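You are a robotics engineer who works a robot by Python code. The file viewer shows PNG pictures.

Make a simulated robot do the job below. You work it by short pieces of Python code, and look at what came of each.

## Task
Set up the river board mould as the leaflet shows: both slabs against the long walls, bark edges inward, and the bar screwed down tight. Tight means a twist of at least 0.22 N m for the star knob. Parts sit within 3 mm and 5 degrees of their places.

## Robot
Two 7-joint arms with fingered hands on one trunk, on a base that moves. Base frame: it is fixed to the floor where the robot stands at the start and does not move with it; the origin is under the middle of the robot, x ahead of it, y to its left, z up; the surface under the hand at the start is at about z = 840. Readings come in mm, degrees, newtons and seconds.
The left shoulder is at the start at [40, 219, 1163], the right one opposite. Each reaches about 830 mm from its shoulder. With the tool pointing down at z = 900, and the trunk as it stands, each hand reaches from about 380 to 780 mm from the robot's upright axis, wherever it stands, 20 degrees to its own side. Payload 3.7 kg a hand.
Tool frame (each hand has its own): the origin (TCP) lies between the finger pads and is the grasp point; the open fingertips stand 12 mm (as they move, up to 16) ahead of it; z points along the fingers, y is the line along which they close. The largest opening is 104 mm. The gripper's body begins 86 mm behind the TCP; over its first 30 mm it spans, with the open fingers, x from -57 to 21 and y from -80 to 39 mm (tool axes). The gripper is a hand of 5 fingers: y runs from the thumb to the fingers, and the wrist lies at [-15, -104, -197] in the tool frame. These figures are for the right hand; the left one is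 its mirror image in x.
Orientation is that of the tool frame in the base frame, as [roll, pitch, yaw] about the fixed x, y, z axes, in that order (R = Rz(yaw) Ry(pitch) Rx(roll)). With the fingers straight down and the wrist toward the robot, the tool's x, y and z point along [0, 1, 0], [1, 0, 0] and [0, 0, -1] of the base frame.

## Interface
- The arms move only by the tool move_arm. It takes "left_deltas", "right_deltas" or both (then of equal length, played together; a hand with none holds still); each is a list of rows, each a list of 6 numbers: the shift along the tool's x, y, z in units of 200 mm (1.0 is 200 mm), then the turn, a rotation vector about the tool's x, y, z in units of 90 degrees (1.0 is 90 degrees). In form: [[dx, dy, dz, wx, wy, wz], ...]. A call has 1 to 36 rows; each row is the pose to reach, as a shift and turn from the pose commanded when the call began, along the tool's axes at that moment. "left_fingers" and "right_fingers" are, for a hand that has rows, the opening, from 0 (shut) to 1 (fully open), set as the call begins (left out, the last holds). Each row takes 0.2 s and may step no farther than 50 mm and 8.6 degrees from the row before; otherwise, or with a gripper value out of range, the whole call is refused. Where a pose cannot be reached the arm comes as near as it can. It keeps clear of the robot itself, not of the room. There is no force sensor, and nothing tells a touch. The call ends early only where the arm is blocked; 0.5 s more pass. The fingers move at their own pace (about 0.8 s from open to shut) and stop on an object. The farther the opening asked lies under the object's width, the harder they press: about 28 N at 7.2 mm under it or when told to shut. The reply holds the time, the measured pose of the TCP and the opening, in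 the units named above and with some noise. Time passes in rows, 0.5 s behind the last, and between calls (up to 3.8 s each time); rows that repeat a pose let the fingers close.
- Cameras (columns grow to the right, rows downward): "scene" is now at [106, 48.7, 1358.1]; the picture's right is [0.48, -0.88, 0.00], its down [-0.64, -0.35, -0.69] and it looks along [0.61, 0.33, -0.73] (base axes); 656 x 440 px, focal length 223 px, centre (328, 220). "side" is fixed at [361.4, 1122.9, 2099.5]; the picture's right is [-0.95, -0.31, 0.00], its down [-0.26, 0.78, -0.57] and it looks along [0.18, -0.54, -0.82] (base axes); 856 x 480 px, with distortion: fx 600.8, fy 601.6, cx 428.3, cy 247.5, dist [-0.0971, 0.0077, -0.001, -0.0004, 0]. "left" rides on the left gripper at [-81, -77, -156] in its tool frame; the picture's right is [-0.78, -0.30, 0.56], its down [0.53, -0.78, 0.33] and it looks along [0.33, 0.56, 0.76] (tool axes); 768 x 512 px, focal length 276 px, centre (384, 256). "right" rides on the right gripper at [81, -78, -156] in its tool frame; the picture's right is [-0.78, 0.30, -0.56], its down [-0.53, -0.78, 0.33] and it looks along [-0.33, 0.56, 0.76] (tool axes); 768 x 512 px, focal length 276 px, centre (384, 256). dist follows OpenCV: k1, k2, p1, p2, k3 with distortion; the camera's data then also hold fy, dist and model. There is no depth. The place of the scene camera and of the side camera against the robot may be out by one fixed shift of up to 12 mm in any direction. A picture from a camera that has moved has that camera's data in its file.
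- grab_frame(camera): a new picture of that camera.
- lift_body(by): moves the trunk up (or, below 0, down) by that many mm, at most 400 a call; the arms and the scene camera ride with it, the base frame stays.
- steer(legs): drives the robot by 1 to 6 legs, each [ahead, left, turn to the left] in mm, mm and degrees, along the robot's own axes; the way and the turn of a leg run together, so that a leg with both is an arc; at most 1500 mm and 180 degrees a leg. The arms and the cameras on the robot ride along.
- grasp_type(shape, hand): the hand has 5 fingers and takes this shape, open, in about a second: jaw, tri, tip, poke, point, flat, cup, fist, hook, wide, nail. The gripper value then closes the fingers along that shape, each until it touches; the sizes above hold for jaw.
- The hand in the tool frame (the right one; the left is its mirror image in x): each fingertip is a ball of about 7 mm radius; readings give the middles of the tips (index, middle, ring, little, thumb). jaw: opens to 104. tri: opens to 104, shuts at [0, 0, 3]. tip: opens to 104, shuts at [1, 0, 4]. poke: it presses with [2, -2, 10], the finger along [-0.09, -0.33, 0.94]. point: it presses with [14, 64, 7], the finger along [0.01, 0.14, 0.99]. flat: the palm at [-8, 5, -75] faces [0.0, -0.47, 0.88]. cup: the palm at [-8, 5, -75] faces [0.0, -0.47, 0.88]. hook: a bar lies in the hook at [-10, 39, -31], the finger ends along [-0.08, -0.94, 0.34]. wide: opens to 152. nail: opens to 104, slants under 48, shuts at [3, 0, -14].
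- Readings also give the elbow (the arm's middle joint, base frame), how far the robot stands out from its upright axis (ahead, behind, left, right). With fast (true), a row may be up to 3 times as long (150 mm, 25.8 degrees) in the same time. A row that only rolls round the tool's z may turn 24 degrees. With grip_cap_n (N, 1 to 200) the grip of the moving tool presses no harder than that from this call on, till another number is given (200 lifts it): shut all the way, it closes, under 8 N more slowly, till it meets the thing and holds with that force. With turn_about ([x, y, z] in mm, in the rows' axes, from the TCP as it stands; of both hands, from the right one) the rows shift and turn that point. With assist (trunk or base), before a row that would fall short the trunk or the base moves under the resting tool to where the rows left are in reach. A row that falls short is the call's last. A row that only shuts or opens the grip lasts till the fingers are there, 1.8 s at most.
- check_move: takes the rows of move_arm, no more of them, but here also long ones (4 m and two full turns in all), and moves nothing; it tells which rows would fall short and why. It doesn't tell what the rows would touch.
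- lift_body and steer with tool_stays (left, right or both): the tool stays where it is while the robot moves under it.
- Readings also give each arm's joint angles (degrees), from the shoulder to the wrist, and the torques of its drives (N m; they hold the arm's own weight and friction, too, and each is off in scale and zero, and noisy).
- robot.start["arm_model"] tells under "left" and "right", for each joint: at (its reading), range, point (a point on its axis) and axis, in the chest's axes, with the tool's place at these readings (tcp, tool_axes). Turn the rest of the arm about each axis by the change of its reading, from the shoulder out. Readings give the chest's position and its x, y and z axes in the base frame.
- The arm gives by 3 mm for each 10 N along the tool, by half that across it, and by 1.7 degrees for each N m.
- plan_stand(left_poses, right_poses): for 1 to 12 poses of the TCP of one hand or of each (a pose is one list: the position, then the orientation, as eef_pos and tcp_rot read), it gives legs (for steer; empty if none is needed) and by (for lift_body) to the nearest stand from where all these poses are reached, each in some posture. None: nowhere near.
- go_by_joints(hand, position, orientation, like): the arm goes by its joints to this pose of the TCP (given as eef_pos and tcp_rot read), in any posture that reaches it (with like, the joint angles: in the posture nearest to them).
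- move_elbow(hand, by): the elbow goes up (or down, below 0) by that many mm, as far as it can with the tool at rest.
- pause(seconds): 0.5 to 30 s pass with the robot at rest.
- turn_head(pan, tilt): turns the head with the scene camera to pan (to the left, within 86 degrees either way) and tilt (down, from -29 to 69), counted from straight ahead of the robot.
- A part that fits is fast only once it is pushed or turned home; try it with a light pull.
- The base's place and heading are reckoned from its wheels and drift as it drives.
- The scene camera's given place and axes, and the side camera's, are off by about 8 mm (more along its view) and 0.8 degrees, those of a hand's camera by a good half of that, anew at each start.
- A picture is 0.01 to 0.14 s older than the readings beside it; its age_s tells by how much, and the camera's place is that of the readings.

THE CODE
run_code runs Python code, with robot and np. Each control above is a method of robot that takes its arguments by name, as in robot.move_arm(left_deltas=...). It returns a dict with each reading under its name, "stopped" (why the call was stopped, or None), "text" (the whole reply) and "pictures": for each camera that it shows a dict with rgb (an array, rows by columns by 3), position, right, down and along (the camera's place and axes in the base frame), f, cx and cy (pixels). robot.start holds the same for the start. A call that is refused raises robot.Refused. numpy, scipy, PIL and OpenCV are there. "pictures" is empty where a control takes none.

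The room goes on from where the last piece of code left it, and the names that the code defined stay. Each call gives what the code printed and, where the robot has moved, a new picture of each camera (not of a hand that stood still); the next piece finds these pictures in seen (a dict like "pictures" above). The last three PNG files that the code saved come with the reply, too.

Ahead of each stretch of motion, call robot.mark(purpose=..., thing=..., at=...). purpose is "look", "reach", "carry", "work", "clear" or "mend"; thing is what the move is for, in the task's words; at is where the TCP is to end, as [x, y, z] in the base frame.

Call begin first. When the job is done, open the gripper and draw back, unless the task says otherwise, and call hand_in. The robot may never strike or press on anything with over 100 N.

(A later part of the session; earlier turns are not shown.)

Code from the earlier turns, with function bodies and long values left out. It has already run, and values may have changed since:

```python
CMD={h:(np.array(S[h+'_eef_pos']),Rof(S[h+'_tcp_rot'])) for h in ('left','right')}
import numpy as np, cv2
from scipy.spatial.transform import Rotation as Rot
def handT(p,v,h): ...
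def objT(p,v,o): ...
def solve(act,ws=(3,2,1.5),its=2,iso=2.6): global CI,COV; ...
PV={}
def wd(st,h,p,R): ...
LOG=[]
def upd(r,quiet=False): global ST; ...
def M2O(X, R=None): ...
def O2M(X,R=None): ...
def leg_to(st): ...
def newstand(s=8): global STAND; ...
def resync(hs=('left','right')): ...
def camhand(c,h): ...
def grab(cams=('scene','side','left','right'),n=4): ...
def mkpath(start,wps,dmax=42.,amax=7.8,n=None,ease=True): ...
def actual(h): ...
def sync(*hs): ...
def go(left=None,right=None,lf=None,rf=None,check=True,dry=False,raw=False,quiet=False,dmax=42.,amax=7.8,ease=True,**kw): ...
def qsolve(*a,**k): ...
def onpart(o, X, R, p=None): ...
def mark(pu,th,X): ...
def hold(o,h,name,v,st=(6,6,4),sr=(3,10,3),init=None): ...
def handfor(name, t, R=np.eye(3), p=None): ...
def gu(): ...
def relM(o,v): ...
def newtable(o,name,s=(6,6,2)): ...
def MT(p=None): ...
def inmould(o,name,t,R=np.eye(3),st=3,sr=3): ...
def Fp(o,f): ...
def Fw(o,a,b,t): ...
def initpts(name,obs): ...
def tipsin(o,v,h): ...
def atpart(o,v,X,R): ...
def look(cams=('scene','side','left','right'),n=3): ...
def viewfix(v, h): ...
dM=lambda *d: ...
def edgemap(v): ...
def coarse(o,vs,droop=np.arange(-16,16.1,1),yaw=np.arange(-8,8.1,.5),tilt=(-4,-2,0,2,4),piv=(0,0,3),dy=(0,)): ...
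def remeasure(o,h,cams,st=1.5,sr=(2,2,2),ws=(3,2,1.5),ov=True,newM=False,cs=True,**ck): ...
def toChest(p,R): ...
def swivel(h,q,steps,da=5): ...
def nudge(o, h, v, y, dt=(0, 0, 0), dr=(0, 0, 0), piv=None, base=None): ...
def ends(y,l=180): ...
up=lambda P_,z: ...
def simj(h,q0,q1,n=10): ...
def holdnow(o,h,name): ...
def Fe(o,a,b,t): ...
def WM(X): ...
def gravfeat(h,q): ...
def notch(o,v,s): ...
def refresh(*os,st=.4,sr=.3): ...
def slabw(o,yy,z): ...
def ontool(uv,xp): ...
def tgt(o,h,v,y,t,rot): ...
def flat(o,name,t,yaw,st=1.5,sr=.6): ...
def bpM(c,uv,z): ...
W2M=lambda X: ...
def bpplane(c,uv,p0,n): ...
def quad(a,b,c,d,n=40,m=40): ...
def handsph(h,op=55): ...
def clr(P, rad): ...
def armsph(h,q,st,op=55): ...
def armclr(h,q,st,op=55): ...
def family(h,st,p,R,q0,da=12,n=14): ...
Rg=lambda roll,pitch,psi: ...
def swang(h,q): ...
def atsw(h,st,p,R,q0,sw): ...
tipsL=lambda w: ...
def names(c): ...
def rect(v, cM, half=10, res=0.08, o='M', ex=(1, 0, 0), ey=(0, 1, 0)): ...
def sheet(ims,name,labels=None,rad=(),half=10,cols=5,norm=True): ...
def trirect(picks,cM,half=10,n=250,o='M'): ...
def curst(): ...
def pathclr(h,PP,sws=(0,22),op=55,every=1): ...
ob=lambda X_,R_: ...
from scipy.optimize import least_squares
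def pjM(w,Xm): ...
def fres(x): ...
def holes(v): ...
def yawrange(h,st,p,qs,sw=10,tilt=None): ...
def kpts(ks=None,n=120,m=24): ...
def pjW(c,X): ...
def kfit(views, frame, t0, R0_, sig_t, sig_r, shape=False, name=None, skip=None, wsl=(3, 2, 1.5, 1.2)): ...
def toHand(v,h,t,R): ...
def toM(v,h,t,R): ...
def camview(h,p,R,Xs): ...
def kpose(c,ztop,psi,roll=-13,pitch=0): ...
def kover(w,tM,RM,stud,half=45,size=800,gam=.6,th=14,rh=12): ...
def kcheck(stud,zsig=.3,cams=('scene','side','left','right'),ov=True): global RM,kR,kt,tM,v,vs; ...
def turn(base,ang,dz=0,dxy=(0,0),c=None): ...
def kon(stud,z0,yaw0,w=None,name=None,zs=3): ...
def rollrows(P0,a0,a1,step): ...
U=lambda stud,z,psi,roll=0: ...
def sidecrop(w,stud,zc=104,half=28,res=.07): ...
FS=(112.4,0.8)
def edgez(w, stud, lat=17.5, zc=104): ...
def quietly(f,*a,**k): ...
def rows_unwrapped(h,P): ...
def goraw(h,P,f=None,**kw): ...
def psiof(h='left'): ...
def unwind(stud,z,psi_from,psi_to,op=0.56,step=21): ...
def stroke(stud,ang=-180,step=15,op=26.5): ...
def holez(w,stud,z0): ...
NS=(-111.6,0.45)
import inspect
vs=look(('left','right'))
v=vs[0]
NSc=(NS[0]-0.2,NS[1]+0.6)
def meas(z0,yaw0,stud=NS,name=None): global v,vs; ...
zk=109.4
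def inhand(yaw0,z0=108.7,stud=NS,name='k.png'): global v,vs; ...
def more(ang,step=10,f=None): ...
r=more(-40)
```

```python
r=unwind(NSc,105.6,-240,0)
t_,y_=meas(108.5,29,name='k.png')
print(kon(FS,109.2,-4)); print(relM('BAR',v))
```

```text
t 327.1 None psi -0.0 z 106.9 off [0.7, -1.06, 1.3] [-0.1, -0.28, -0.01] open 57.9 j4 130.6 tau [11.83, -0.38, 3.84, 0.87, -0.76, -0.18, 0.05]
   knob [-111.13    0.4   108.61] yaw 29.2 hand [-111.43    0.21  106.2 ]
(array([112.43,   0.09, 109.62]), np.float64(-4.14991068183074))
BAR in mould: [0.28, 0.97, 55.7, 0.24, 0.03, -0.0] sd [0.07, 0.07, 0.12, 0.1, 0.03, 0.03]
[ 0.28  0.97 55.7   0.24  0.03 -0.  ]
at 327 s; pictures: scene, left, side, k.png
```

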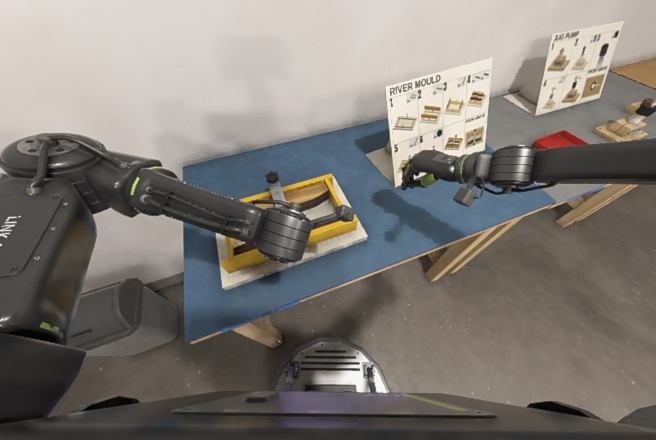

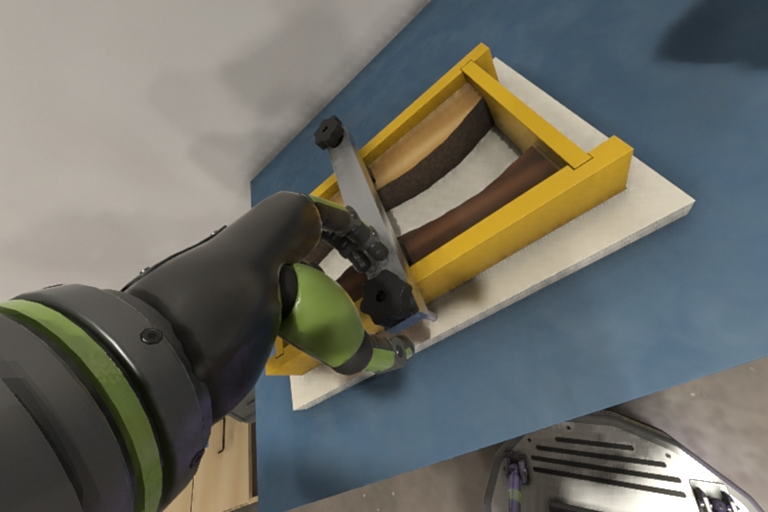

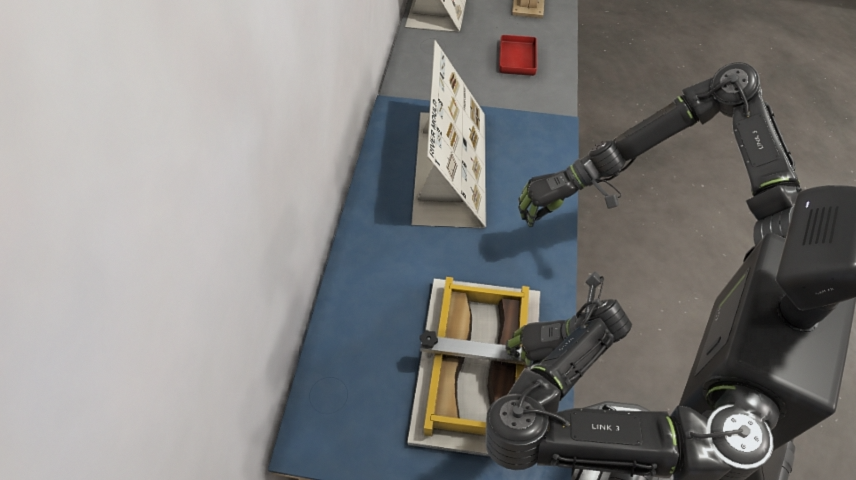

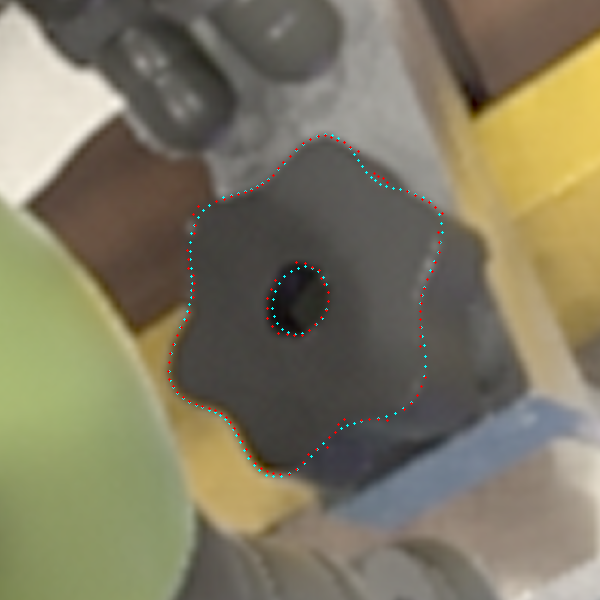

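```python
r=stroke(NS,-45,step=12); print('   tips',r['left_fingertips'][:2],r['left_fingertips'][4])
tot=-45; o=inhand(29+tot)
while tot>-200 and abs((o[1]-o[2])%60-29.5)<4:
    r=more(-30); tot-=30; o=inhand(29+tot)
print(tot)
```

```text
t 329.4 None psi -45.0 z 106.1 off [1.0, -0.55, 0.46] [0.3, -0.44, -0.13] open 29.2 j4 135.1 tau [9.9, 0.06, 3.21, 1.0, -0.61, 0.03, -0.04]
   tips [[-8.0, 21.1, 3.8], [7.8, 21.1, 3.3]] [-1.3, -24.0, 3.2]
   knob [-111.59    0.06  108.69] yaw -13.3 hand [-110.83    0.02  105.69] psi -45.2 knob-hand 31.9
t 330.7 None psi -75.0 z 103.9 off [1.26, -1.45, -1.65] [0.09, -0.04, 0.1] open 29.7 j4 128.7 tau [10.98, -0.45, 3.85, 0.41, -0.56, 0.21, -0.07]
   tips [[-8.0, 21.1, 3.8], [7.8, 21.1, 3.3]] [-1.2, -23.2, 3.1] q [101.9, 47.4, -122.3, 128.7, 52.6, -36.5, 46.6]
   knob [-111.6    -0.42  108.38] yaw -41.9 hand [-110.56   -0.08  105.36] psi -74.8 knob-hand 32.9
t 332.0 None psi -105.0 z 105.1 off [1.51, -1.36, -0.47] [-0.05, -0.18, 0.41] open 30.7 j4 117.8 tau [10.84, -0.51, 3.61, 0.38, 0.06, 0.11, -0.1]
   tips [[-8.1, 22.3, 4.6], [8.8, 20.6, 3.1]] [-2.1, -23.1, 2.1] q [101.2, 46.6, -120.7, 117.8, 100.9, -30.9, -23.1]
   knob [-111.88   -0.8   108.42] yaw -68.2 hand [-110.48   -0.48  105.49] psi -104.6 knob-hand 36.4
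-105
at 332 s; pictures: scene, left, side, k.png
```

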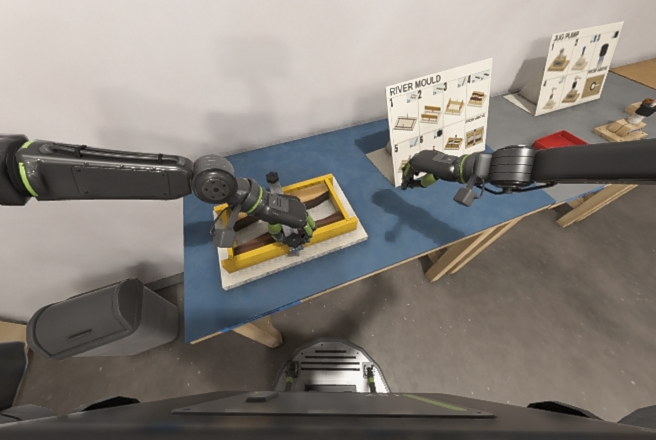

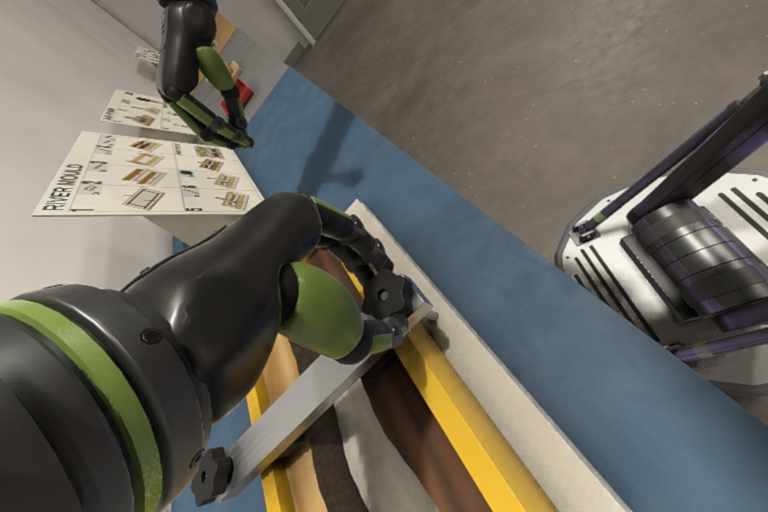

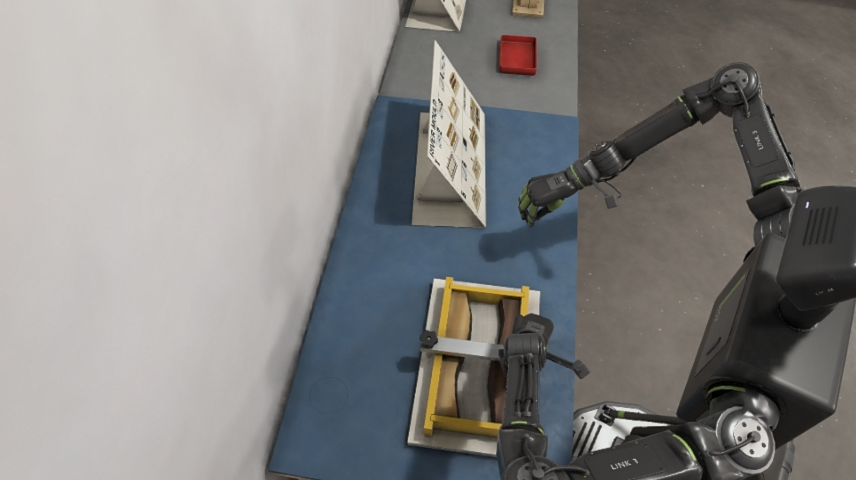

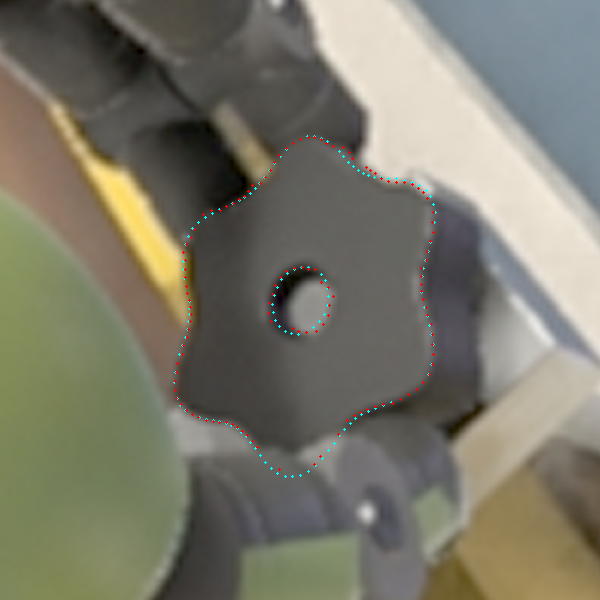

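```python
r=more(-25); tot-=25; o=inhand(-68-15)
print(relM('BAR',v))
```

```text
t 333.3 None psi -130.0 z 105.5 off [0.39, 0.75, -0.07] [-0.17, -0.18, 0.22] open 28.8 j4 107.7 tau [12.17, -0.28, 4.67, -0.6, -0.21, 0.34, -0.21]
   tips [[-9.5, 21.3, 4.2], [8.9, 21.4, 3.7]] [-0.6, -22.2, 2.0] q [92.4, 44.1, -109.0, 107.7, 119.5, -49.2, -60.8]
   knob [-112.27    0.31  109.5 ] yaw -84.4 hand [-112.63    1.64  104.97] psi -129.8 knob-hand 45.3
BAR in mould: [0.25, 0.96, 55.67, 0.23, 0.03, 0.01] sd [0.07, 0.06, 0.12, 0.09, 0.03, 0.02]
[ 0.25  0.96 55.67  0.23  0.03  0.01]
at 333 s; pictures: scene, left, side, k.png
```

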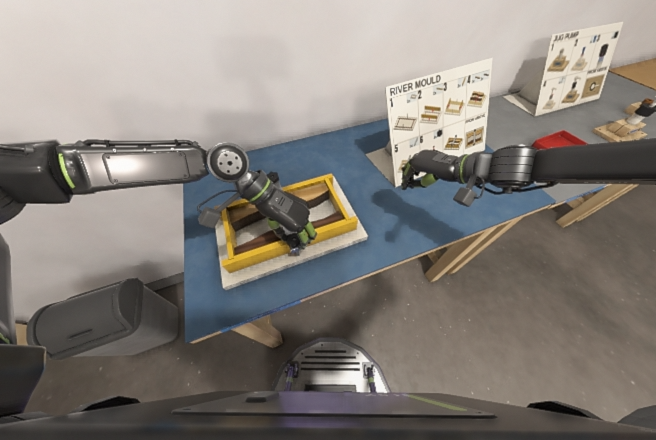

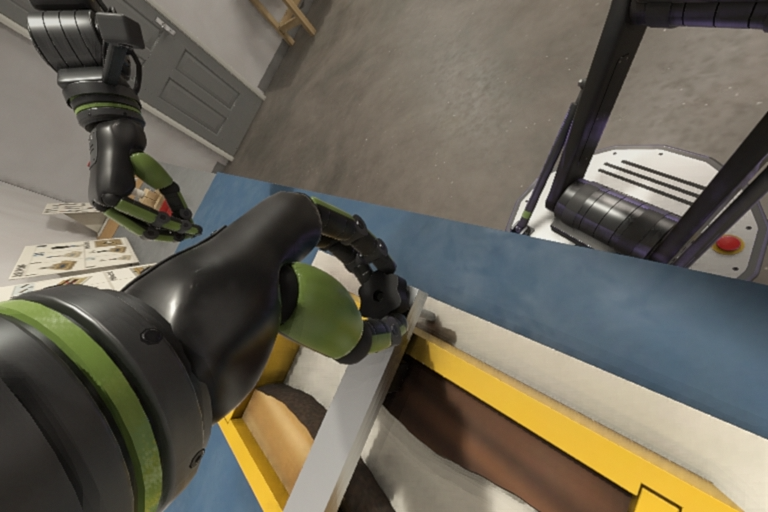

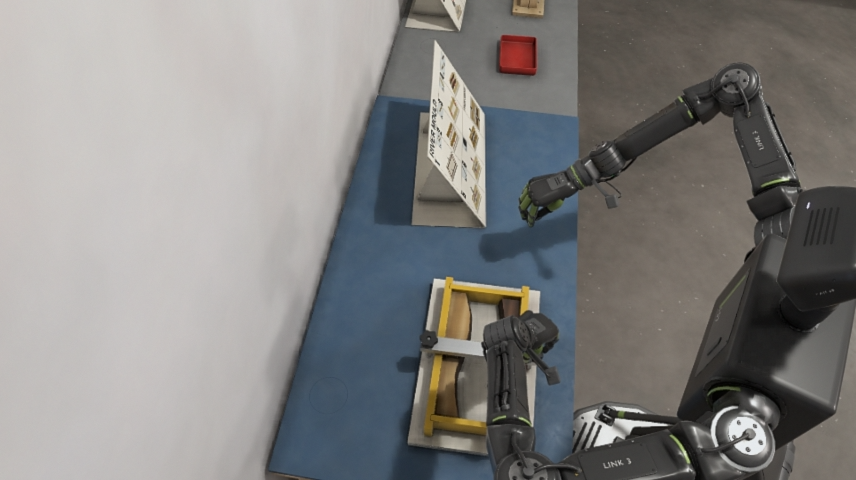

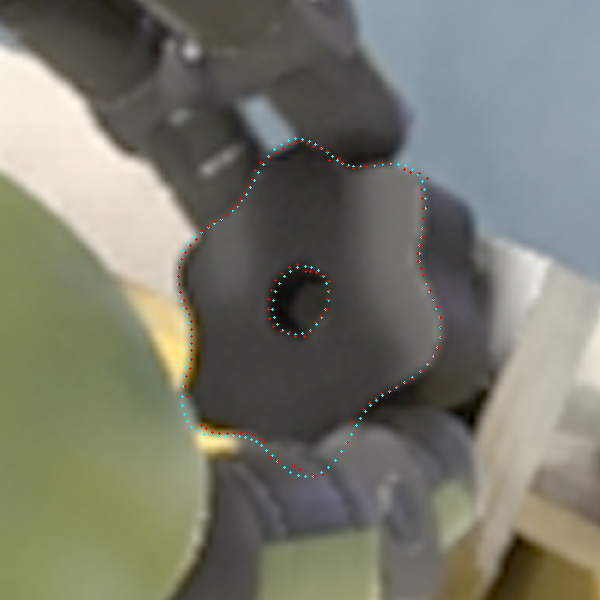

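```python
r=more(-20); tot-=20; o=inhand(-84-8)
print(relM('BAR',v))
```

```text
t 334.4 None psi -150.0 z 103.7 off [-0.76, 1.58, -1.89] [0.15, 0.26, 0.59] open 29.7 j4 99.6 tau [14.1, -0.93, 5.21, -0.49, -0.17, 0.47, -0.33]
   tips [[-9.4, 20.1, 3.1], [9.7, 21.6, 3.7]] [-4.8, -21.5, 2.3] q [89.8, 38.4, -105.6, 99.6, 125.2, -63.3, -80.0]
   knob [-112.22    0.41  109.42] yaw -87.8 hand [-112.47    2.67  104.93] psi -149.4 knob-hand 1.6
BAR in mould: [0.26, 0.96, 55.65, 0.23, 0.03, 0.01] sd [0.06, 0.06, 0.12, 0.08, 0.03, 0.02]
[ 0.26  0.96 55.65  0.23  0.03  0.01]
at 334 s; pictures: scene, left, side, k.png
```

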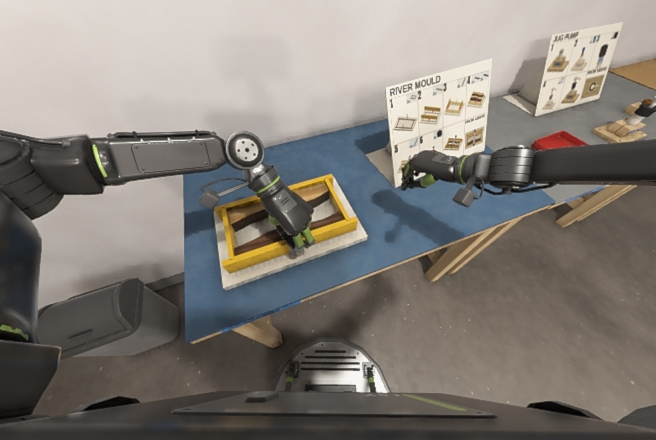

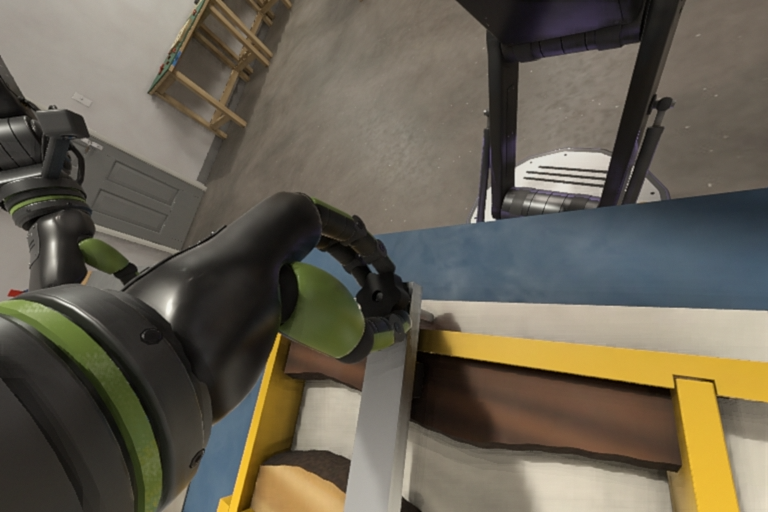

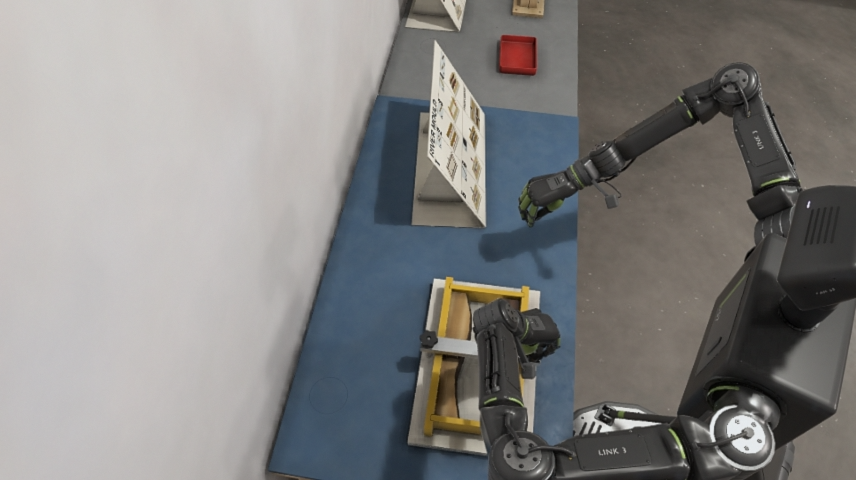

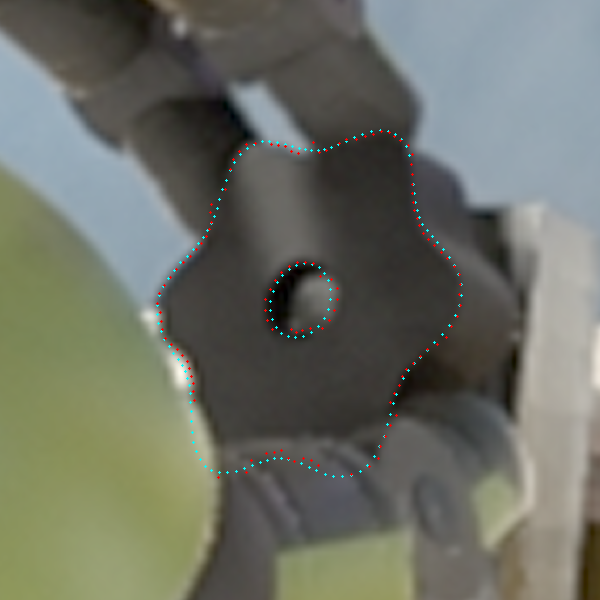

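```python
AM=robot.start['arm_model']['left']
def chain(q):
    Rr=np.eye(3); tt=np.zeros(3); out=[]
    for i in range(7):
        a=np.array(AM['axis'][i]); a=a/np.linalg.norm(a); p=np.array(AM['point'][i])/1000
        aw=Rr@a; pw=Rr@p+tt; D=Rot.from_rotvec(aw*np.radians(q[i]-AM['at'][i])).as_matrix()
        Rr=D@Rr; tt=D@(tt-pw)+pw; out.append((aw,pw,Rr.copy()))
    return out,Rr@(np.array(AM['tcp'])/1000)+tt,Rr@np.array(AM['tool_axes']).T
def greg(q):
    ch,_,_=chain(q); Y=np.zeros((7,28)); g=np.array([0,0,9.81])
    for k in range(7):
        for i in range(k+1):
            a,p,_=ch[i]; Y[i,4*k]=a@np.cross(ch[k][1]-p,g)
            for j in range(3): Y[i,4*k+1+j]=a@np.cross(ch[k][2][:,j],g)
    return Y
def jacT(q):
    ch,X,Q=chain(q); return np.array([np.r_[Q.T@np.cross(a,X-p),Q.T@a] for a,p,_ in ch])   # tau = J @ wrench(tool axes) applied by hand
LL=[L for L in LOG if 'left_joint torques' in L]
seenT=set(); L2=[]
for L in LL:
    if L['time_s'] not in seenT: seenT.add(L['time_s']); L2.append(L)
print(len(L2))
for L in L2: print(L['time_s'],L['left_opening'],L['left_shape'],np.round(L['left_joint angles']).astype(int).tolist(),L['left_joint torques'])
```

```text
, -0.92, 0.23, 0.0]
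105.9 41.9 jaw [80, 23, -108, 78, 44, -57, 85] [16.05, -0.87, 4.21, 0.28, -0.75, 0.14, 0.01]
107.6 40.8 jaw [92, 30, -105, 93, 53, -67, 84] [17.08, -0.24, 5.85, -0.56, -1.24, 0.26, 0.01]
109.6 40.4 jaw [88, 36, -110, 130, 39, -85, 110] [13.23, -0.71, 4.6, 1.05, -1.3, 0.0, 0.01]
110.8 40.4 jaw [88, 36, -112, 129, 37, -83, 110] [12.59, -0.51, 4.75, 1.1, -1.4, -0.04, 0.0]
112.0 40.4 jaw [88, 35, -112, 128, 38, -84, 110] [12.88, -0.67, 4.9, 1.54, -1.18, -0.21, 0.08]
113.3 40.4 jaw [82, 34, -114, 125, 31, -82, 111] [13.0, -0.17, 4.4, 2.17, -1.22, -0.11, 0.03]
115.0 55.3 jaw [87, 35, -112, 128, 36, -84, 110] [11.71, 0.2, 4.04, 0.95, -0.92, -0.03, -0.02]
116.5 13.0 jaw [81, 31, -118, 137, 22, -92, 117] [10.36, 0.38, 3.11, 2.45, -1.1, -0.1, 0.01]
118.8 2.7 jaw [82, 33, -119, 129, 21, -84, 114] [11.71, 0.39, 3.63, 1.74, -1.28, -0.13, 0.0]
119.6 2.7 jaw [82, 33, -119, 128, 21, -83, 114] [12.55, 0.61, 3.85, 0.94, -1.34, -0.12, -0.01]
122.7 2.2 jaw [110, 97, -117, 128, 64, -57, 37] [4.24, -4.28, 4.32, 0.48, -0.61, 0.59, 0.03]
123.8 2.2 jaw [110, 97, -116, 128, 64, -57, 37] [4.44, -3.97, 4.43, 0.73, -0.53, 0.58, 0.02]
127.8 2.2 jaw [110, 97, -117, 129, 64, -57, 38] [4.43, -3.44, 4.64, 0.81, -0.56, 0.55, 0.03]
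129.2 2.2 jaw [110, 97, -117, 129, 64, -57, 38] [4.45, -4.23, 4.55, 0.85, -0.57, 0.55, 0.04]
130.7 2.2 jaw [110, 97, -117, 129, 64, -57, 38] [4.51, -4.37, 4.58, 0.49, -0.54, 0.62, 0.01]
132.4 2.2 jaw [110, 97, -116, 129, 64, -58, 38] [4.02, -4.3, 4.66, 0.65, -0.51, 0.58, 0.06]
134.1 2.2 jaw [110, 97, -116, 129, 64, -58, 38] [5.02, -3.95, 4.78, 0.77, -0.53, 0.55, 0.01]
136.1 2.2 jaw [110, 97, -117, 129, 64, -57, 38] [4.48, -3.94, 4.62, 0.59, -0.5, 0.54, -0.01]
137.6 2.2 jaw [110, 97, -116, 129, 64, -58, 38] [4.72, -3.95, 4.55, 0.51, -0.51, 0.6, -0.02]
138.3 2.2 jaw [110, 97, -116, 129, 64, -58, 38] [4.41, -3.24, 4.62, 1.03, -0.6, 0.51, 0.02]
140.6 2.2 jaw [110, 97, -116, 128, 64, -58, 37] [4.37, -4.27, 4.73, 0.58, -0.58, 0.51, 0.01]
143.0 2.2 jaw [110, 97, -116, 128, 64, -58, 37] [4.44, -3.1, 4.73, 1.04, -0.52, 0.58, 0.0]
145.4 53.5 jaw [84, 43, -112, 73, 56, -28, 101] [15.06, 0.85, 4.64, -0.43, -0.65, 0.44, 0.0]
147.4 53.5 jaw [79, 28, -110, 54, 62, -26, 96] [17.6, 0.91, 3.64, -0.65, -0.52, 0.53, -0.02]
148.5 27.9 jaw [78, 28, -110, 52, 63, -26, 95] [17.61, 0.35, 3.51, -0.94, -0.51, 0.68, 0.04]
151.6 27.4 jaw [80, 81, -116, 98, 41, -16, 99] [8.68, 2.03, 4.43, 0.23, -0.35, 0.55, -0.03]
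155.3 51.2 jaw [86, 52, -115, 94, 43, -62, 101] [12.86, -0.09, 4.31, -0.38, -0.86, 0.05, 0.01]
157.1 29.5 jaw [86, 52, -115, 94, 43, -63, 101] [15.29, 0.18, 5.56, 0.28, -1.34, -0.02, 0.05]
161.8 24.2 jaw [104, 136, -109, 134, 108, -71, -60] [-3.81, -2.06, 2.38, 1.35, 0.34, 0.29, 0.01]
163.4 37.6 jaw [104, 134, -114, 132, 107, -68, -65] [-2.52, -2.76, 3.69, 1.68, 0.84, 0.39, -0.01]
164.5 26.3 jaw [104, 134, -114, 132, 107, -69, -64] [-2.71, -2.98, 3.62, 1.66, 0.87, 0.37, 0.04]
166.5 25.3 jaw [104, 135, -114, 132, 106, -67, -64] [-2.96, -3.13, 4.12, 1.97, 1.13, 0.44, 0.03]
167.8 25.3 jaw [104, 136, -115, 133, 105, -66, -63] [-2.98, -2.57, 4.18, 2.24, 1.0, 0.58, 0.01]
169.3 26.7 jaw [102, 136, -120, 132, 102, -60, -66] [-3.89, -2.65, 1.61, 1.64, 0.22, 0.39, -0.03]
170.2 97.9 tri [102, 135, -120, 132, 102, -59, -66] [-3.56, -1.89, 3.45, 2.33, 0.56, 0.48, 0.03]
174.0 55.5 tri [82, 57, -108, 54, 141, -48, -94] [13.55, 1.32, 3.89, -0.55, 0.57, 0.34, 0.06]
175.1 55.5 tri [74, 53, -100, 45, 141, -50, -99] [13.88, 2.33, 3.39, -0.69, 0.76, 0.31, 0.03]
176.2 30.2 tri [73, 52, -100, 44, 141, -50, -99] [14.09, 3.01, 3.44, -0.77, 0.68, 0.25, 0.03]
178.1 30.1 tri [108, 74, -120, 101, 79, -40, 1] [9.8, -3.78, 5.57, -0.54, -0.16, 0.68, -0.03]
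180.6 29.2 tri [108, 74, -120, 101, 78, -40, 2] [9.71, -3.84, 5.36, -0.43, -0.21, 0.72, 0.06]
185.3 29.5 tri [91, 8, -107, 52, 72, -104, 110] [17.51, -0.32, 2.77, -1.21, -0.85, -0.23, 0.01]
186.4 29.3 tri [90, 8, -107, 52, 71, -103, 110] [17.08, -1.1, 2.63, -0.95, -0.74, 0.04, 0.0]
188.5 29.3 tri [96, 27, -113, 88, 54, -74, 80] [16.44, 0.07, 4.48, -0.96, -0.97, 0.03, -0.02]
192.0 29.3 tri [82, 33, -91, 55, 126, -70, -100] [16.77, 0.38, 4.31, -0.17, 0.64, 0.36, -0.03]
196.1 58.2 tri [93, 16, -111, 72, 69, -94, 127] [17.07, -0.76, 3.27, -0.98, -0.82, -0.11, 0.0]
196.9 58.2 tri [92, 16, -111, 70, 69, -94, 128] [16.64, -0.98, 3.54, -1.03, -0.94, -0.16, -0.01]
200.8 29.3 tri [81, 20, -87, 32, 123, -87, -99] [20.14, 1.82, 2.52, -1.51, -0.37, 0.76, -0.16]
204.7 58.4 tri [88, 19, -103, 74, 61, -96, 123] [16.72, -0.77, 3.79, -0.7, -0.87, -0.11, -0.03]
208.7 29.2 tri [82, 11, -87, 16, 121, -96, -111] [20.58, 0.29, 1.47, -0.34, 0.35, 1.4, -0.23]
212.8 58.0 tri [91, 13, -109, 65, 71, -98, 132] [17.39, 0.24, 3.21, -0.72, -0.84, -0.14, 0.0]
216.8 29.0 tri [81, 25, -88, 41, 123, -81, -91] [19.29, 1.79, 3.33, -0.91, -0.06, 0.18, -0.03]
220.7 58.4 tri [88, 13, -103, 63, 67, -102, 132] [17.06, -0.27, 3.05, -0.5, -0.81, -0.24, 0.0]
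224.7 29.6 tri [80, 26, -86, 43, 122, -79, -88] [19.68, 3.09, 3.72, -0.74, -0.4, 0.43, -0.12]
228.6 57.8 tri [88, 14, -103, 63, 66, -102, 132] [17.19, 0.08, 3.15, -0.22, -0.9, -0.16, -0.02]
232.5 30.4 tri [81, 25, -86, 42, 122, -81, -89] [18.98, 1.31, 3.17, -0.26, 0.14, 0.3, -0.08]
236.6 57.8 tri [90, 13, -109, 63, 72, -99, 133] [16.77, -0.86, 2.83, -1.16, -0.89, -0.15, 0.01]
240.6 28.5 tri [81, 25, -86, 42, 122, -80, -88] [18.78, 1.88, 2.97, -1.12, -0.38, 0.47, -0.13]
244.5 58.4 tri [90, 13, -108, 63, 71, -99, 133] [17.24, 0.05, 3.25, -0.87, -0.83, -0.29, 0.04]
248.5 29.5 tri [81, 26, -87, 43, 122, -79, -88] [17.99, 2.77, 3.01, -0.95, -0.54, 0.14, -0.07]
252.4 57.1 tri [88, 14, -103, 63, 67, -102, 132] [17.25, -0.87, 3.25, -0.07, -0.75, -0.27, 0.05]
256.3 29.5 tri [82, 37, -93, 65, 118, -56, -56] [16.8, 1.75, 5.02, -1.2, -0.21, 0.56, -0.12]
260.9 57.0 tri [80, 20, -112, 106, 53, -34, 32] [13.51, -0.88, 4.84, 1.42, -0.29, 0.63, -0.01]
261.8 30.4 tri [80, 20, -112, 106, 52, -35, 32] [12.86, -0.4, 4.46, 1.46, -0.41, 0.61, 0.01]
265.3 28.8 tri [87, 27, -101, 132, 50, -105, 125] [11.53, -0.75, 3.98, 0.57, -0.78, -0.17, -0.04]
266.4 28.4 tri [88, 27, -106, 131, 49, -102, 127] [11.71, -0.05, 3.76, 1.09, -0.81, -0.26, 0.04]
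267.6 29.3 tri [88, 27, -106, 130, 48, -102, 128] [12.27, -0.31, 4.02, 0.99, -0.97, -0.01, 0.04]
271.8 28.4 tri [95, 13, -112, 88, 117, -100, -147] [15.02, 0.01, 3.89, -1.8, -0.86, -0.08, 0.02]
276.9 58.3 tri [88, 26, -107, 130, 47, -101, 128] [11.45, 0.29, 3.76, 1.1, -0.71, -0.26, 0.03]
281.9 30.1 tri [94, 13, -111, 88, 116, -101, -146] [15.57, -0.07, 4.04, -1.08, -0.68, -0.17, 0.04]
287.3 57.6 tri [86, 27, -105, 130, 46, -103, 126] [11.62, -0.06, 3.61, 0.77, -0.97, -0.12, -0.02]
292.2 30.6 tri [94, 12, -112, 88, 116, -100, -146] [16.54, 0.96, 3.86, -1.46, -0.83, -1.11, 0.12]
297.2 57.8 tri [86, 27, -106, 130, 46, -102, 127] [11.91, -0.72, 3.55, 0.86, -0.74, -0.24, -0.01]
302.1 29.5 tri [93, 13, -110, 88, 114, -101, -146] [15.26, -0.39, 4.13, -1.15, -0.77, -0.11, 0.02]
306.8 57.9 tri [85, 27, -104, 130, 46, -104, 126] [12.23, -0.7, 3.41, 0.88, -0.75, -0.21, -0.03]
311.6 30.3 tri [93, 13, -110, 88, 115, -101, -146] [15.26, -0.38, 3.95, -0.51, -0.14, -0.19, 0.04]
316.4 57.5 tri [86, 27, -104, 130, 47, -103, 126] [11.89, -0.74, 3.36, 0.75, -0.71, -0.17, -0.03]
321.0 30.2 tri [91, 22, -107, 87, 125, -90, -119] [16.34, 1.13, 4.43, -0.98, -0.54, -0.09, -0.02]
322.5 30.0 tri [92, 13, -109, 88, 114, -102, -146] [15.74, 0.65, 3.53, -1.36, -0.91, -0.61, 0.06]
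327.1 57.9 tri [86, 27, -105, 131, 46, -103, 127] [11.83, -0.38, 3.84, 0.87, -0.76, -0.18, 0.05]
329.4 29.2 tri [93, 43, -114, 135, 37, -65, 85] [9.9, 0.06, 3.21, 1.0, -0.61, 0.03, -0.04]
330.7 29.7 tri [102, 47, -122, 129, 53, -36, 47] [10.98, -0.45, 3.85, 0.41, -0.56, 0.21, -0.07]
332.0 30.7 tri [101, 47, -121, 118, 101, -31, -23] [10.84, -0.51, 3.61, 0.38, 0.06, 0.11, -0.1]
333.3 28.8 tri [92, 44, -109, 108, 120, -49, -61] [12.17, -0.28, 4.67, -0.6, -0.21, 0.34, -0.21]
334.4 29.7 tri [90, 38, -106, 100, 125, -63, -80] [14.1, -0.93, 5.21, -0.49, -0.17, 0.47, -0.33]
at 334 s; pictures: none, as the robot has not moved
```

```python
free=[L for L in L2 if (L['left_opening']>50 or L['left_opening']<4) or (176<L['time_s']<187) or (261<L['time_s']<266)]
print(len(free))
Ys=np.array([greg(L['left_joint angles']) for L in free]); Ts=np.array([L['left_joint torques'] for L in free])
sig=np.array([.4,.4,.15,.3,.07,.06,.03])
def model(x,Y): return (Y@x[:28])*(1+x[28:35])+x[35:42]
def res(x): return np.r_[((model(x,Ys)-Ts)/sig).ravel(),x[:28]/3,x[28:35]/.06,x[35:42]/np.array([.6,.6,.3,.3,.1,.1,.1])]
so=least_squares(res,np.zeros(42),loss='soft_l1'); GX=so.x
E=model(GX,Ys)-Ts; sig=1.48*np.median(np.abs(E),0); print('noise',sig,'scale',GX[28:35],'zero',GX[35:42])
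def wrench(L,prior=(15,15,20,.4,.4,1)):
    q=L['left_joint angles']; d=(np.array(L['left_joint torques'])-model(GX,greg(q)))/(1+GX[28:35]); J=jacT(q)/sig[:,None]
    H=J.T@J+np.diag(1/np.array(prior)**2); C=np.linalg.inv(H); return C@J.T@(d/sig),np.sqrt(np.diag(C))
for L in L2:
    if L['time_s']>190 and (L['left_opening']<40 or L['time_s']>300):
        w_,s_=wrench(L); print(L['time_s'],L['left_opening'],'F',np.round(w_[:3],1),'T',np.round(w_[3:],2),'sd Tz %.2f'%s_[5])
```

```text
71
noise [0.3  0.54 0.12 0.21 0.05 0.04 0.03] scale [ 0.07  0.01 -0.06 -0.04  0.11 -0.26 -0.  ] zero [ 0.08 -0.41 -0.39  0.09 -0.15  0.12  0.02]
192.0 29.3 F [ 1.2 -1.3  0.3] T [-0.11 -0.14  0.1 ] sd Tz 0.16
200.8 29.3 F [ 5.  -6.  -0.8] T [ 0.14 -0.31  0.15] sd Tz 0.18
208.7 29.2 F [ 7.9 -3.9  0.7] T [ 0.26 -0.13 -0.02] sd Tz 0.17
216.8 29.0 F [ 1.7 -4.4 -2.3] T [ 0.19 -0.28  0.15] sd Tz 0.18
224.7 29.6 F [ 1.5 -4.7 -3. ] T [ 0.46  0.1  -0.01] sd Tz 0.18
232.5 30.4 F [ 1.7 -2.7 -1.1] T [ 0.24 -0.14  0.12] sd Tz 0.18
240.6 28.5 F [ 3.6 -4.6 -0.2] T [ 0.22 -0.3   0.18] sd Tz 0.18
248.5 29.5 F [ 0.7 -5.1 -1. ] T [ 0.32 -0.12  0.1 ] sd Tz 0.18
256.3 29.5 F [ 3.8 -2.2 -1.2] T [ 0.24 -0.25  0.17] sd Tz 0.16
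261.8 30.4 F [-0.4 -0.8  0.9] T [-0.24  0.09 -0.07] sd Tz 0.11
265.3 28.8 F [-1.4 -0.1 -0.4] T [ 0.05  0.32 -0.12] sd Tz 0.14
266.4 28.4 F [ 1.1 -0.7 -0.4] T [-0.14 -0.15  0.02] sd Tz 0.14
267.6 29.3 F [-0.2  0.2 -0.2] T [ 0.1  -0.2   0.13] sd Tz 0.14
271.8 28.4 F [-3.  -5.3  1.5] T [-0.29 -0.12  0.12] sd Tz 0.07
281.9 30.1 F [-2.1 -2.9  0.2] T [ 0.13 -0.23  0.18] sd Tz 0.07
292.2 30.6 F [-5.1 -2.4 -3.9] T [-0.34 -0.25  0.29] sd Tz 0.07
302.1 29.5 F [-2.  -4.2  0.8] T [-0.08 -0.28  0.21] sd Tz 0.07
306.8 57.9 F [0.1 0.3 0.9] T [-0.02  0.06  0.  ] sd Tz 0.14
311.6 30.3 F [-1.1 -1.2  0.1] T [ 0.18 -0.13  0.08] sd Tz 0.07
316.4 57.5 F [-0.4  0.3  1.5] T [-0.02  0.11 -0.03] sd Tz 0.14
321.0 30.2 F [-2.4 -3.4 -1. ] T [0.45 0.05 0.07] sd Tz 0.11
322.5 30.0 F [-4.9 -2.8 -0.1] T [-0.17 -0.1   0.19] sd Tz 0.07
327.1 57.9 F [-0.4 -0.  -0.2] T [ 0.07  0.1  -0.1 ] sd Tz 0.14
329.4 29.2 F [ 0.8 -1.4  1.7] T [-0.06 -0.01 -0.01] sd Tz 0.14
330.7 29.7 F [ 0.8 -2.4 -0.5] T [-0.08  0.12 -0.06] sd Tz 0.11
332.0 30.7 F [-0.3 -3.   0.2] T [ 0.06 -0.19  0.25] sd Tz 0.13
333.3 28.8 F [ 2.8 -1.5  1.1] T [ 0.24 -0.27  0.33] sd Tz 0.14
334.4 29.7 F [ 3.6 -1.5  0.5] T [ 0.34 -0.2   0.39] sd Tz 0.14
at 334 s; pictures: none, as the robot has not moved
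```

```python
P0=CMD['left']; P=[P0]+rollrows(P0,0,-25,8); mark('work','star knob',P[-1][0]); r=goraw('left',P,20/104); print(r['left_fingertips'][:2],r['left_fingertips'][4]); tot-=25
o=inhand(-88-5); w_,s_=wrench(r); print(np.round(w_,2),np.round(s_,2))
```

```text
t 335.9 None psi -175.0 z 105.3 off [2.41, 1.7, -0.29] [-0.07, 0.02, 1.03] open 26.3 j4 91.5 tau [13.78, -1.9, 5.18, 0.02, 0.31, 0.53, -0.49]
[[-9.7, 20.4, 4.2], [9.7, 21.6, 3.7]] [-5.2, -20.0, 2.6]
   knob [-111.65    0.39  109.69] yaw -110.2 hand [-111.06    2.42  105.08] psi -173.9 knob-hand 3.7
[ 4.84 -1.23  2.    0.02 -0.25  0.57] [1.27 0.7  0.46 0.17 0.26 0.13]
at 336 s; pictures: scene, left, side, k.png
```

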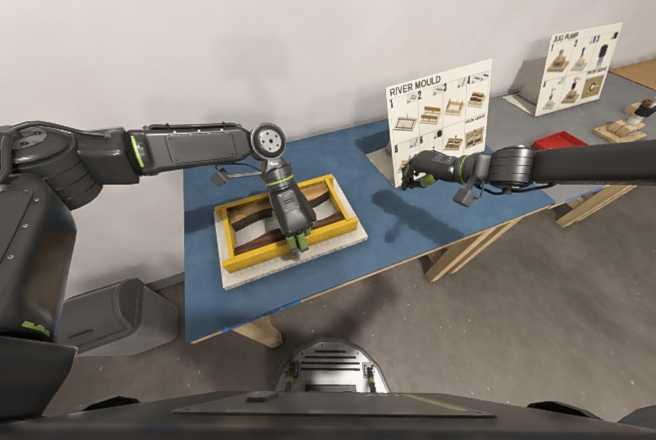

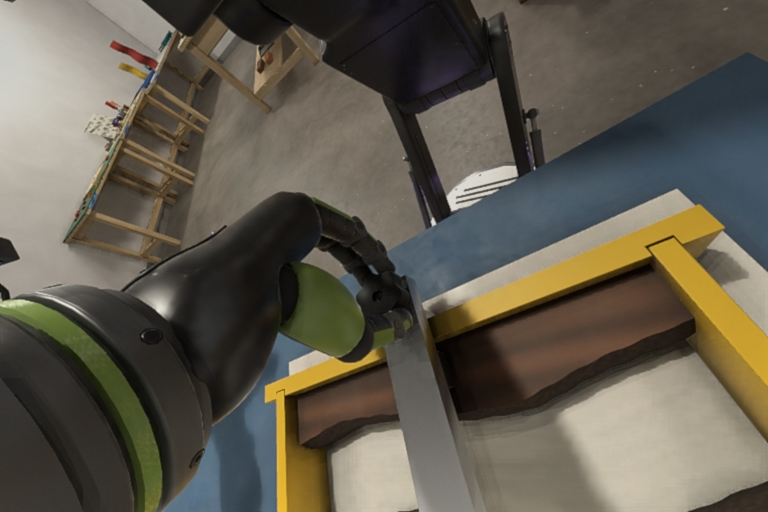

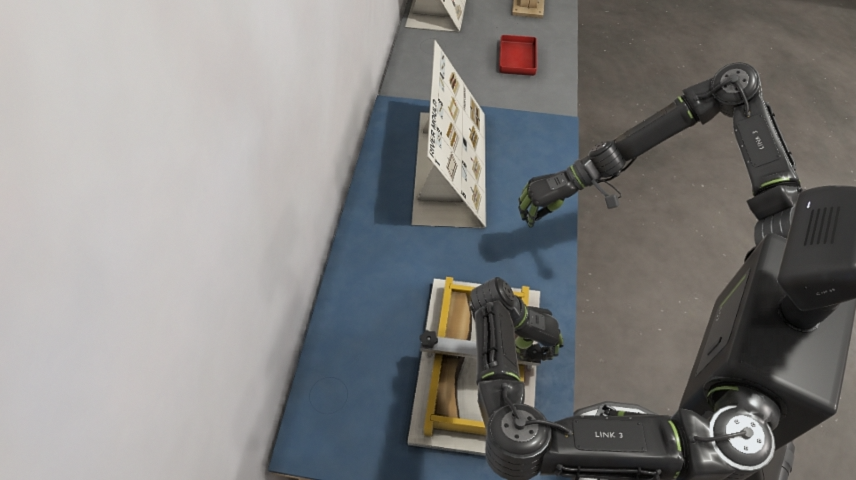

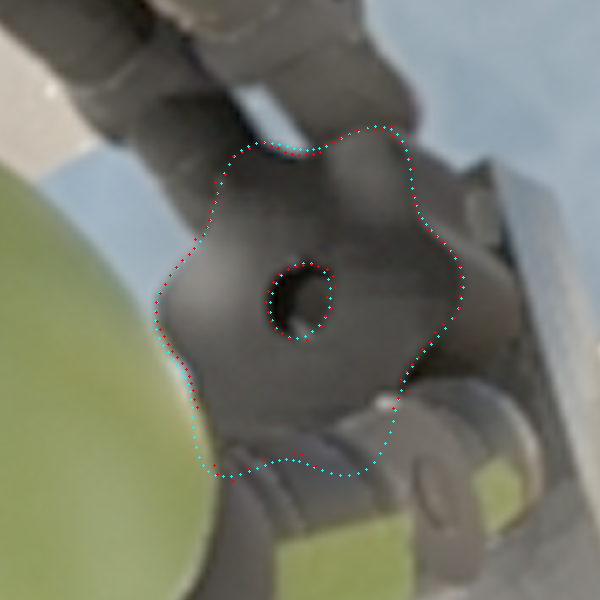

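```python
def sm(t): t=np.clip(t,0,1); return t*t*(3-2*t)
def hop(a,za,pa,b,zb,pb,n=35,ztop=136):
    P=[]; w=np.ones(n-1); w[0]=.5; w[-1]=.4; w[-2]=.8; fr=np.r_[0,np.cumsum(w)/w.sum()]
    for i in range(n):
        t=i/(n-1); s=sm((t-.17)/.63); z=za+(ztop-za)*sm((t-.02)/.2)+(zb-ztop)*sm((t-.76)/.24)
        P.append(U((a[0]+(b[0]-a[0])*s,a[1]+(b[1]-a[1])*s),z,pa+(pb-pa)*fr[i]))
    return P
for pb in (86,26):
    P=hop(NSc,105.6,-175,FS,105.8,pb,n=35 if pb==86 else 28); rw=rows_unwrapped('left',P)
    print(pb,np.abs(np.diff(np.array(rw)[:,5])).max()*90,robot.check_move(left_deltas=rw)['text'].split('\n')[0])
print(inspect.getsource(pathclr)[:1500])
```

```text
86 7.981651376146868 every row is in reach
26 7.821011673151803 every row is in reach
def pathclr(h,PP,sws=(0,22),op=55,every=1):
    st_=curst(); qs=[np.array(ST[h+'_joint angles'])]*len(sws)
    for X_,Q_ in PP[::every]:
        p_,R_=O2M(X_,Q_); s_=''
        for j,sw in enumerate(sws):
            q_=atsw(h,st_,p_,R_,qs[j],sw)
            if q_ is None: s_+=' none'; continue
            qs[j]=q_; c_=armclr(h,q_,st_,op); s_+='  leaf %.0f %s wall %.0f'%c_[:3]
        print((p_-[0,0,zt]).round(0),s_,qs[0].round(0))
at 336 s; pictures: scene, side
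```

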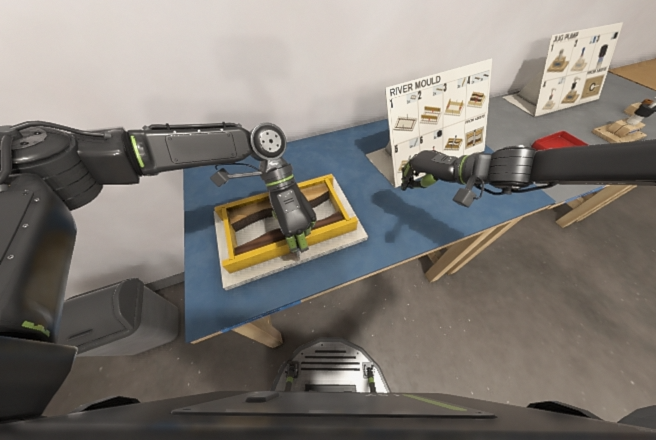

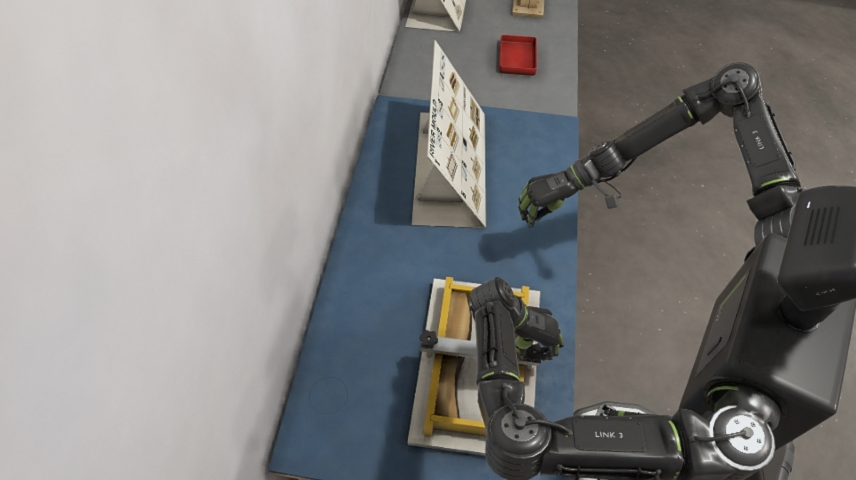

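```python
P=hop(NSc,105.6,-175,FS,105.8,86,n=35)
pathclr('left',P[::4]+[P[-1]],sws=(0,22),op=58)
```

```text
[-112.    1.  106.]   leaf 355 wrist wall 369  leaf 355 wrist wall 369 [ 81.  31. -93.  91. 119. -86. -97.]
[-112.    1.  120.]   leaf 367 finger wall 378  leaf 367 finger wall 378 [ 81.  41. -91. 101. 118. -70. -73.]
[-105.    1.  136.]   leaf 354 finger wall 409  leaf 354 finger wall 409 [ 83.  50. -92. 113. 105. -54. -38.]
[-66.   1. 136.]   leaf 344 finger wall 417  leaf 345 finger wall 417 [ 81.  53. -90. 118.  79. -49.   5.]
[ -7.   1. 136.]   leaf 334 finger wall 342  leaf 334 finger wall 342 [ 82.  51. -91. 116.  57. -57.  45.]
[ 53.   1. 136.]   leaf 342 finger wall 285  leaf 342 finger wall 285 [ 83.  42. -91. 107.  48. -73.  74.]
[ 99.   1. 136.]   leaf 276 cam wall 251  leaf 276 cam wall 251 [ 84.  31. -92.  92.  48. -89.  97.]
[112.   1. 131.]   leaf 235 cam wall 248  leaf 235 cam wall 248 [  84.   20.  -91.   74.   53. -104.  118.]
[112.   1. 110.]   leaf 242 wrist wall 212  leaf 242 wrist wall 212 [  82.    8.  -92.   48.   62. -110.  136.]
[112.   1. 106.]   leaf 231 wrist wall 196  leaf 231 wrist wall 196 [  82.    3.  -93.   38.   65. -111.  140.]
at 336 s; pictures: none, as the robot has not moved
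```

```python
mark('reach','star knob',P[-1][0]); r=goraw('left',P,0.56); print(r['left_joint angles'])
t_,y_=meas(109.2,-4,stud=FS,name='k.png')
print('near',kon(NS,108.2,-110,name='k2.png')); print(relM('BAR',v))
```

```text
t 344.6 None psi 86.0 z 105.4 off [1.88, -0.28, -0.35] [0.07, -0.1, -0.35] open 58.0 j4 39.5 tau [18.13, -0.35, 2.04, -1.2, -0.67, -0.31, -0.01]
[87.1, 3.3, -105.7, 39.5, 78.0, -107.4, 142.2]
   knob [111.77   0.91 108.34] yaw -4.4 hand [114.4    0.15 105.95]
near (array([-111.59,    0.49,  105.96]), np.float64(-128.07230883547612))
BAR in mould: [0.25, 0.95, 55.62, 0.23, 0.02, 0.01] sd [0.05, 0.06, 0.12, 0.08, 0.02, 0.02]
[ 0.25  0.95 55.62  0.23  0.02  0.01]
at 345 s; pictures: scene, left, side, k.png, k2.png
```

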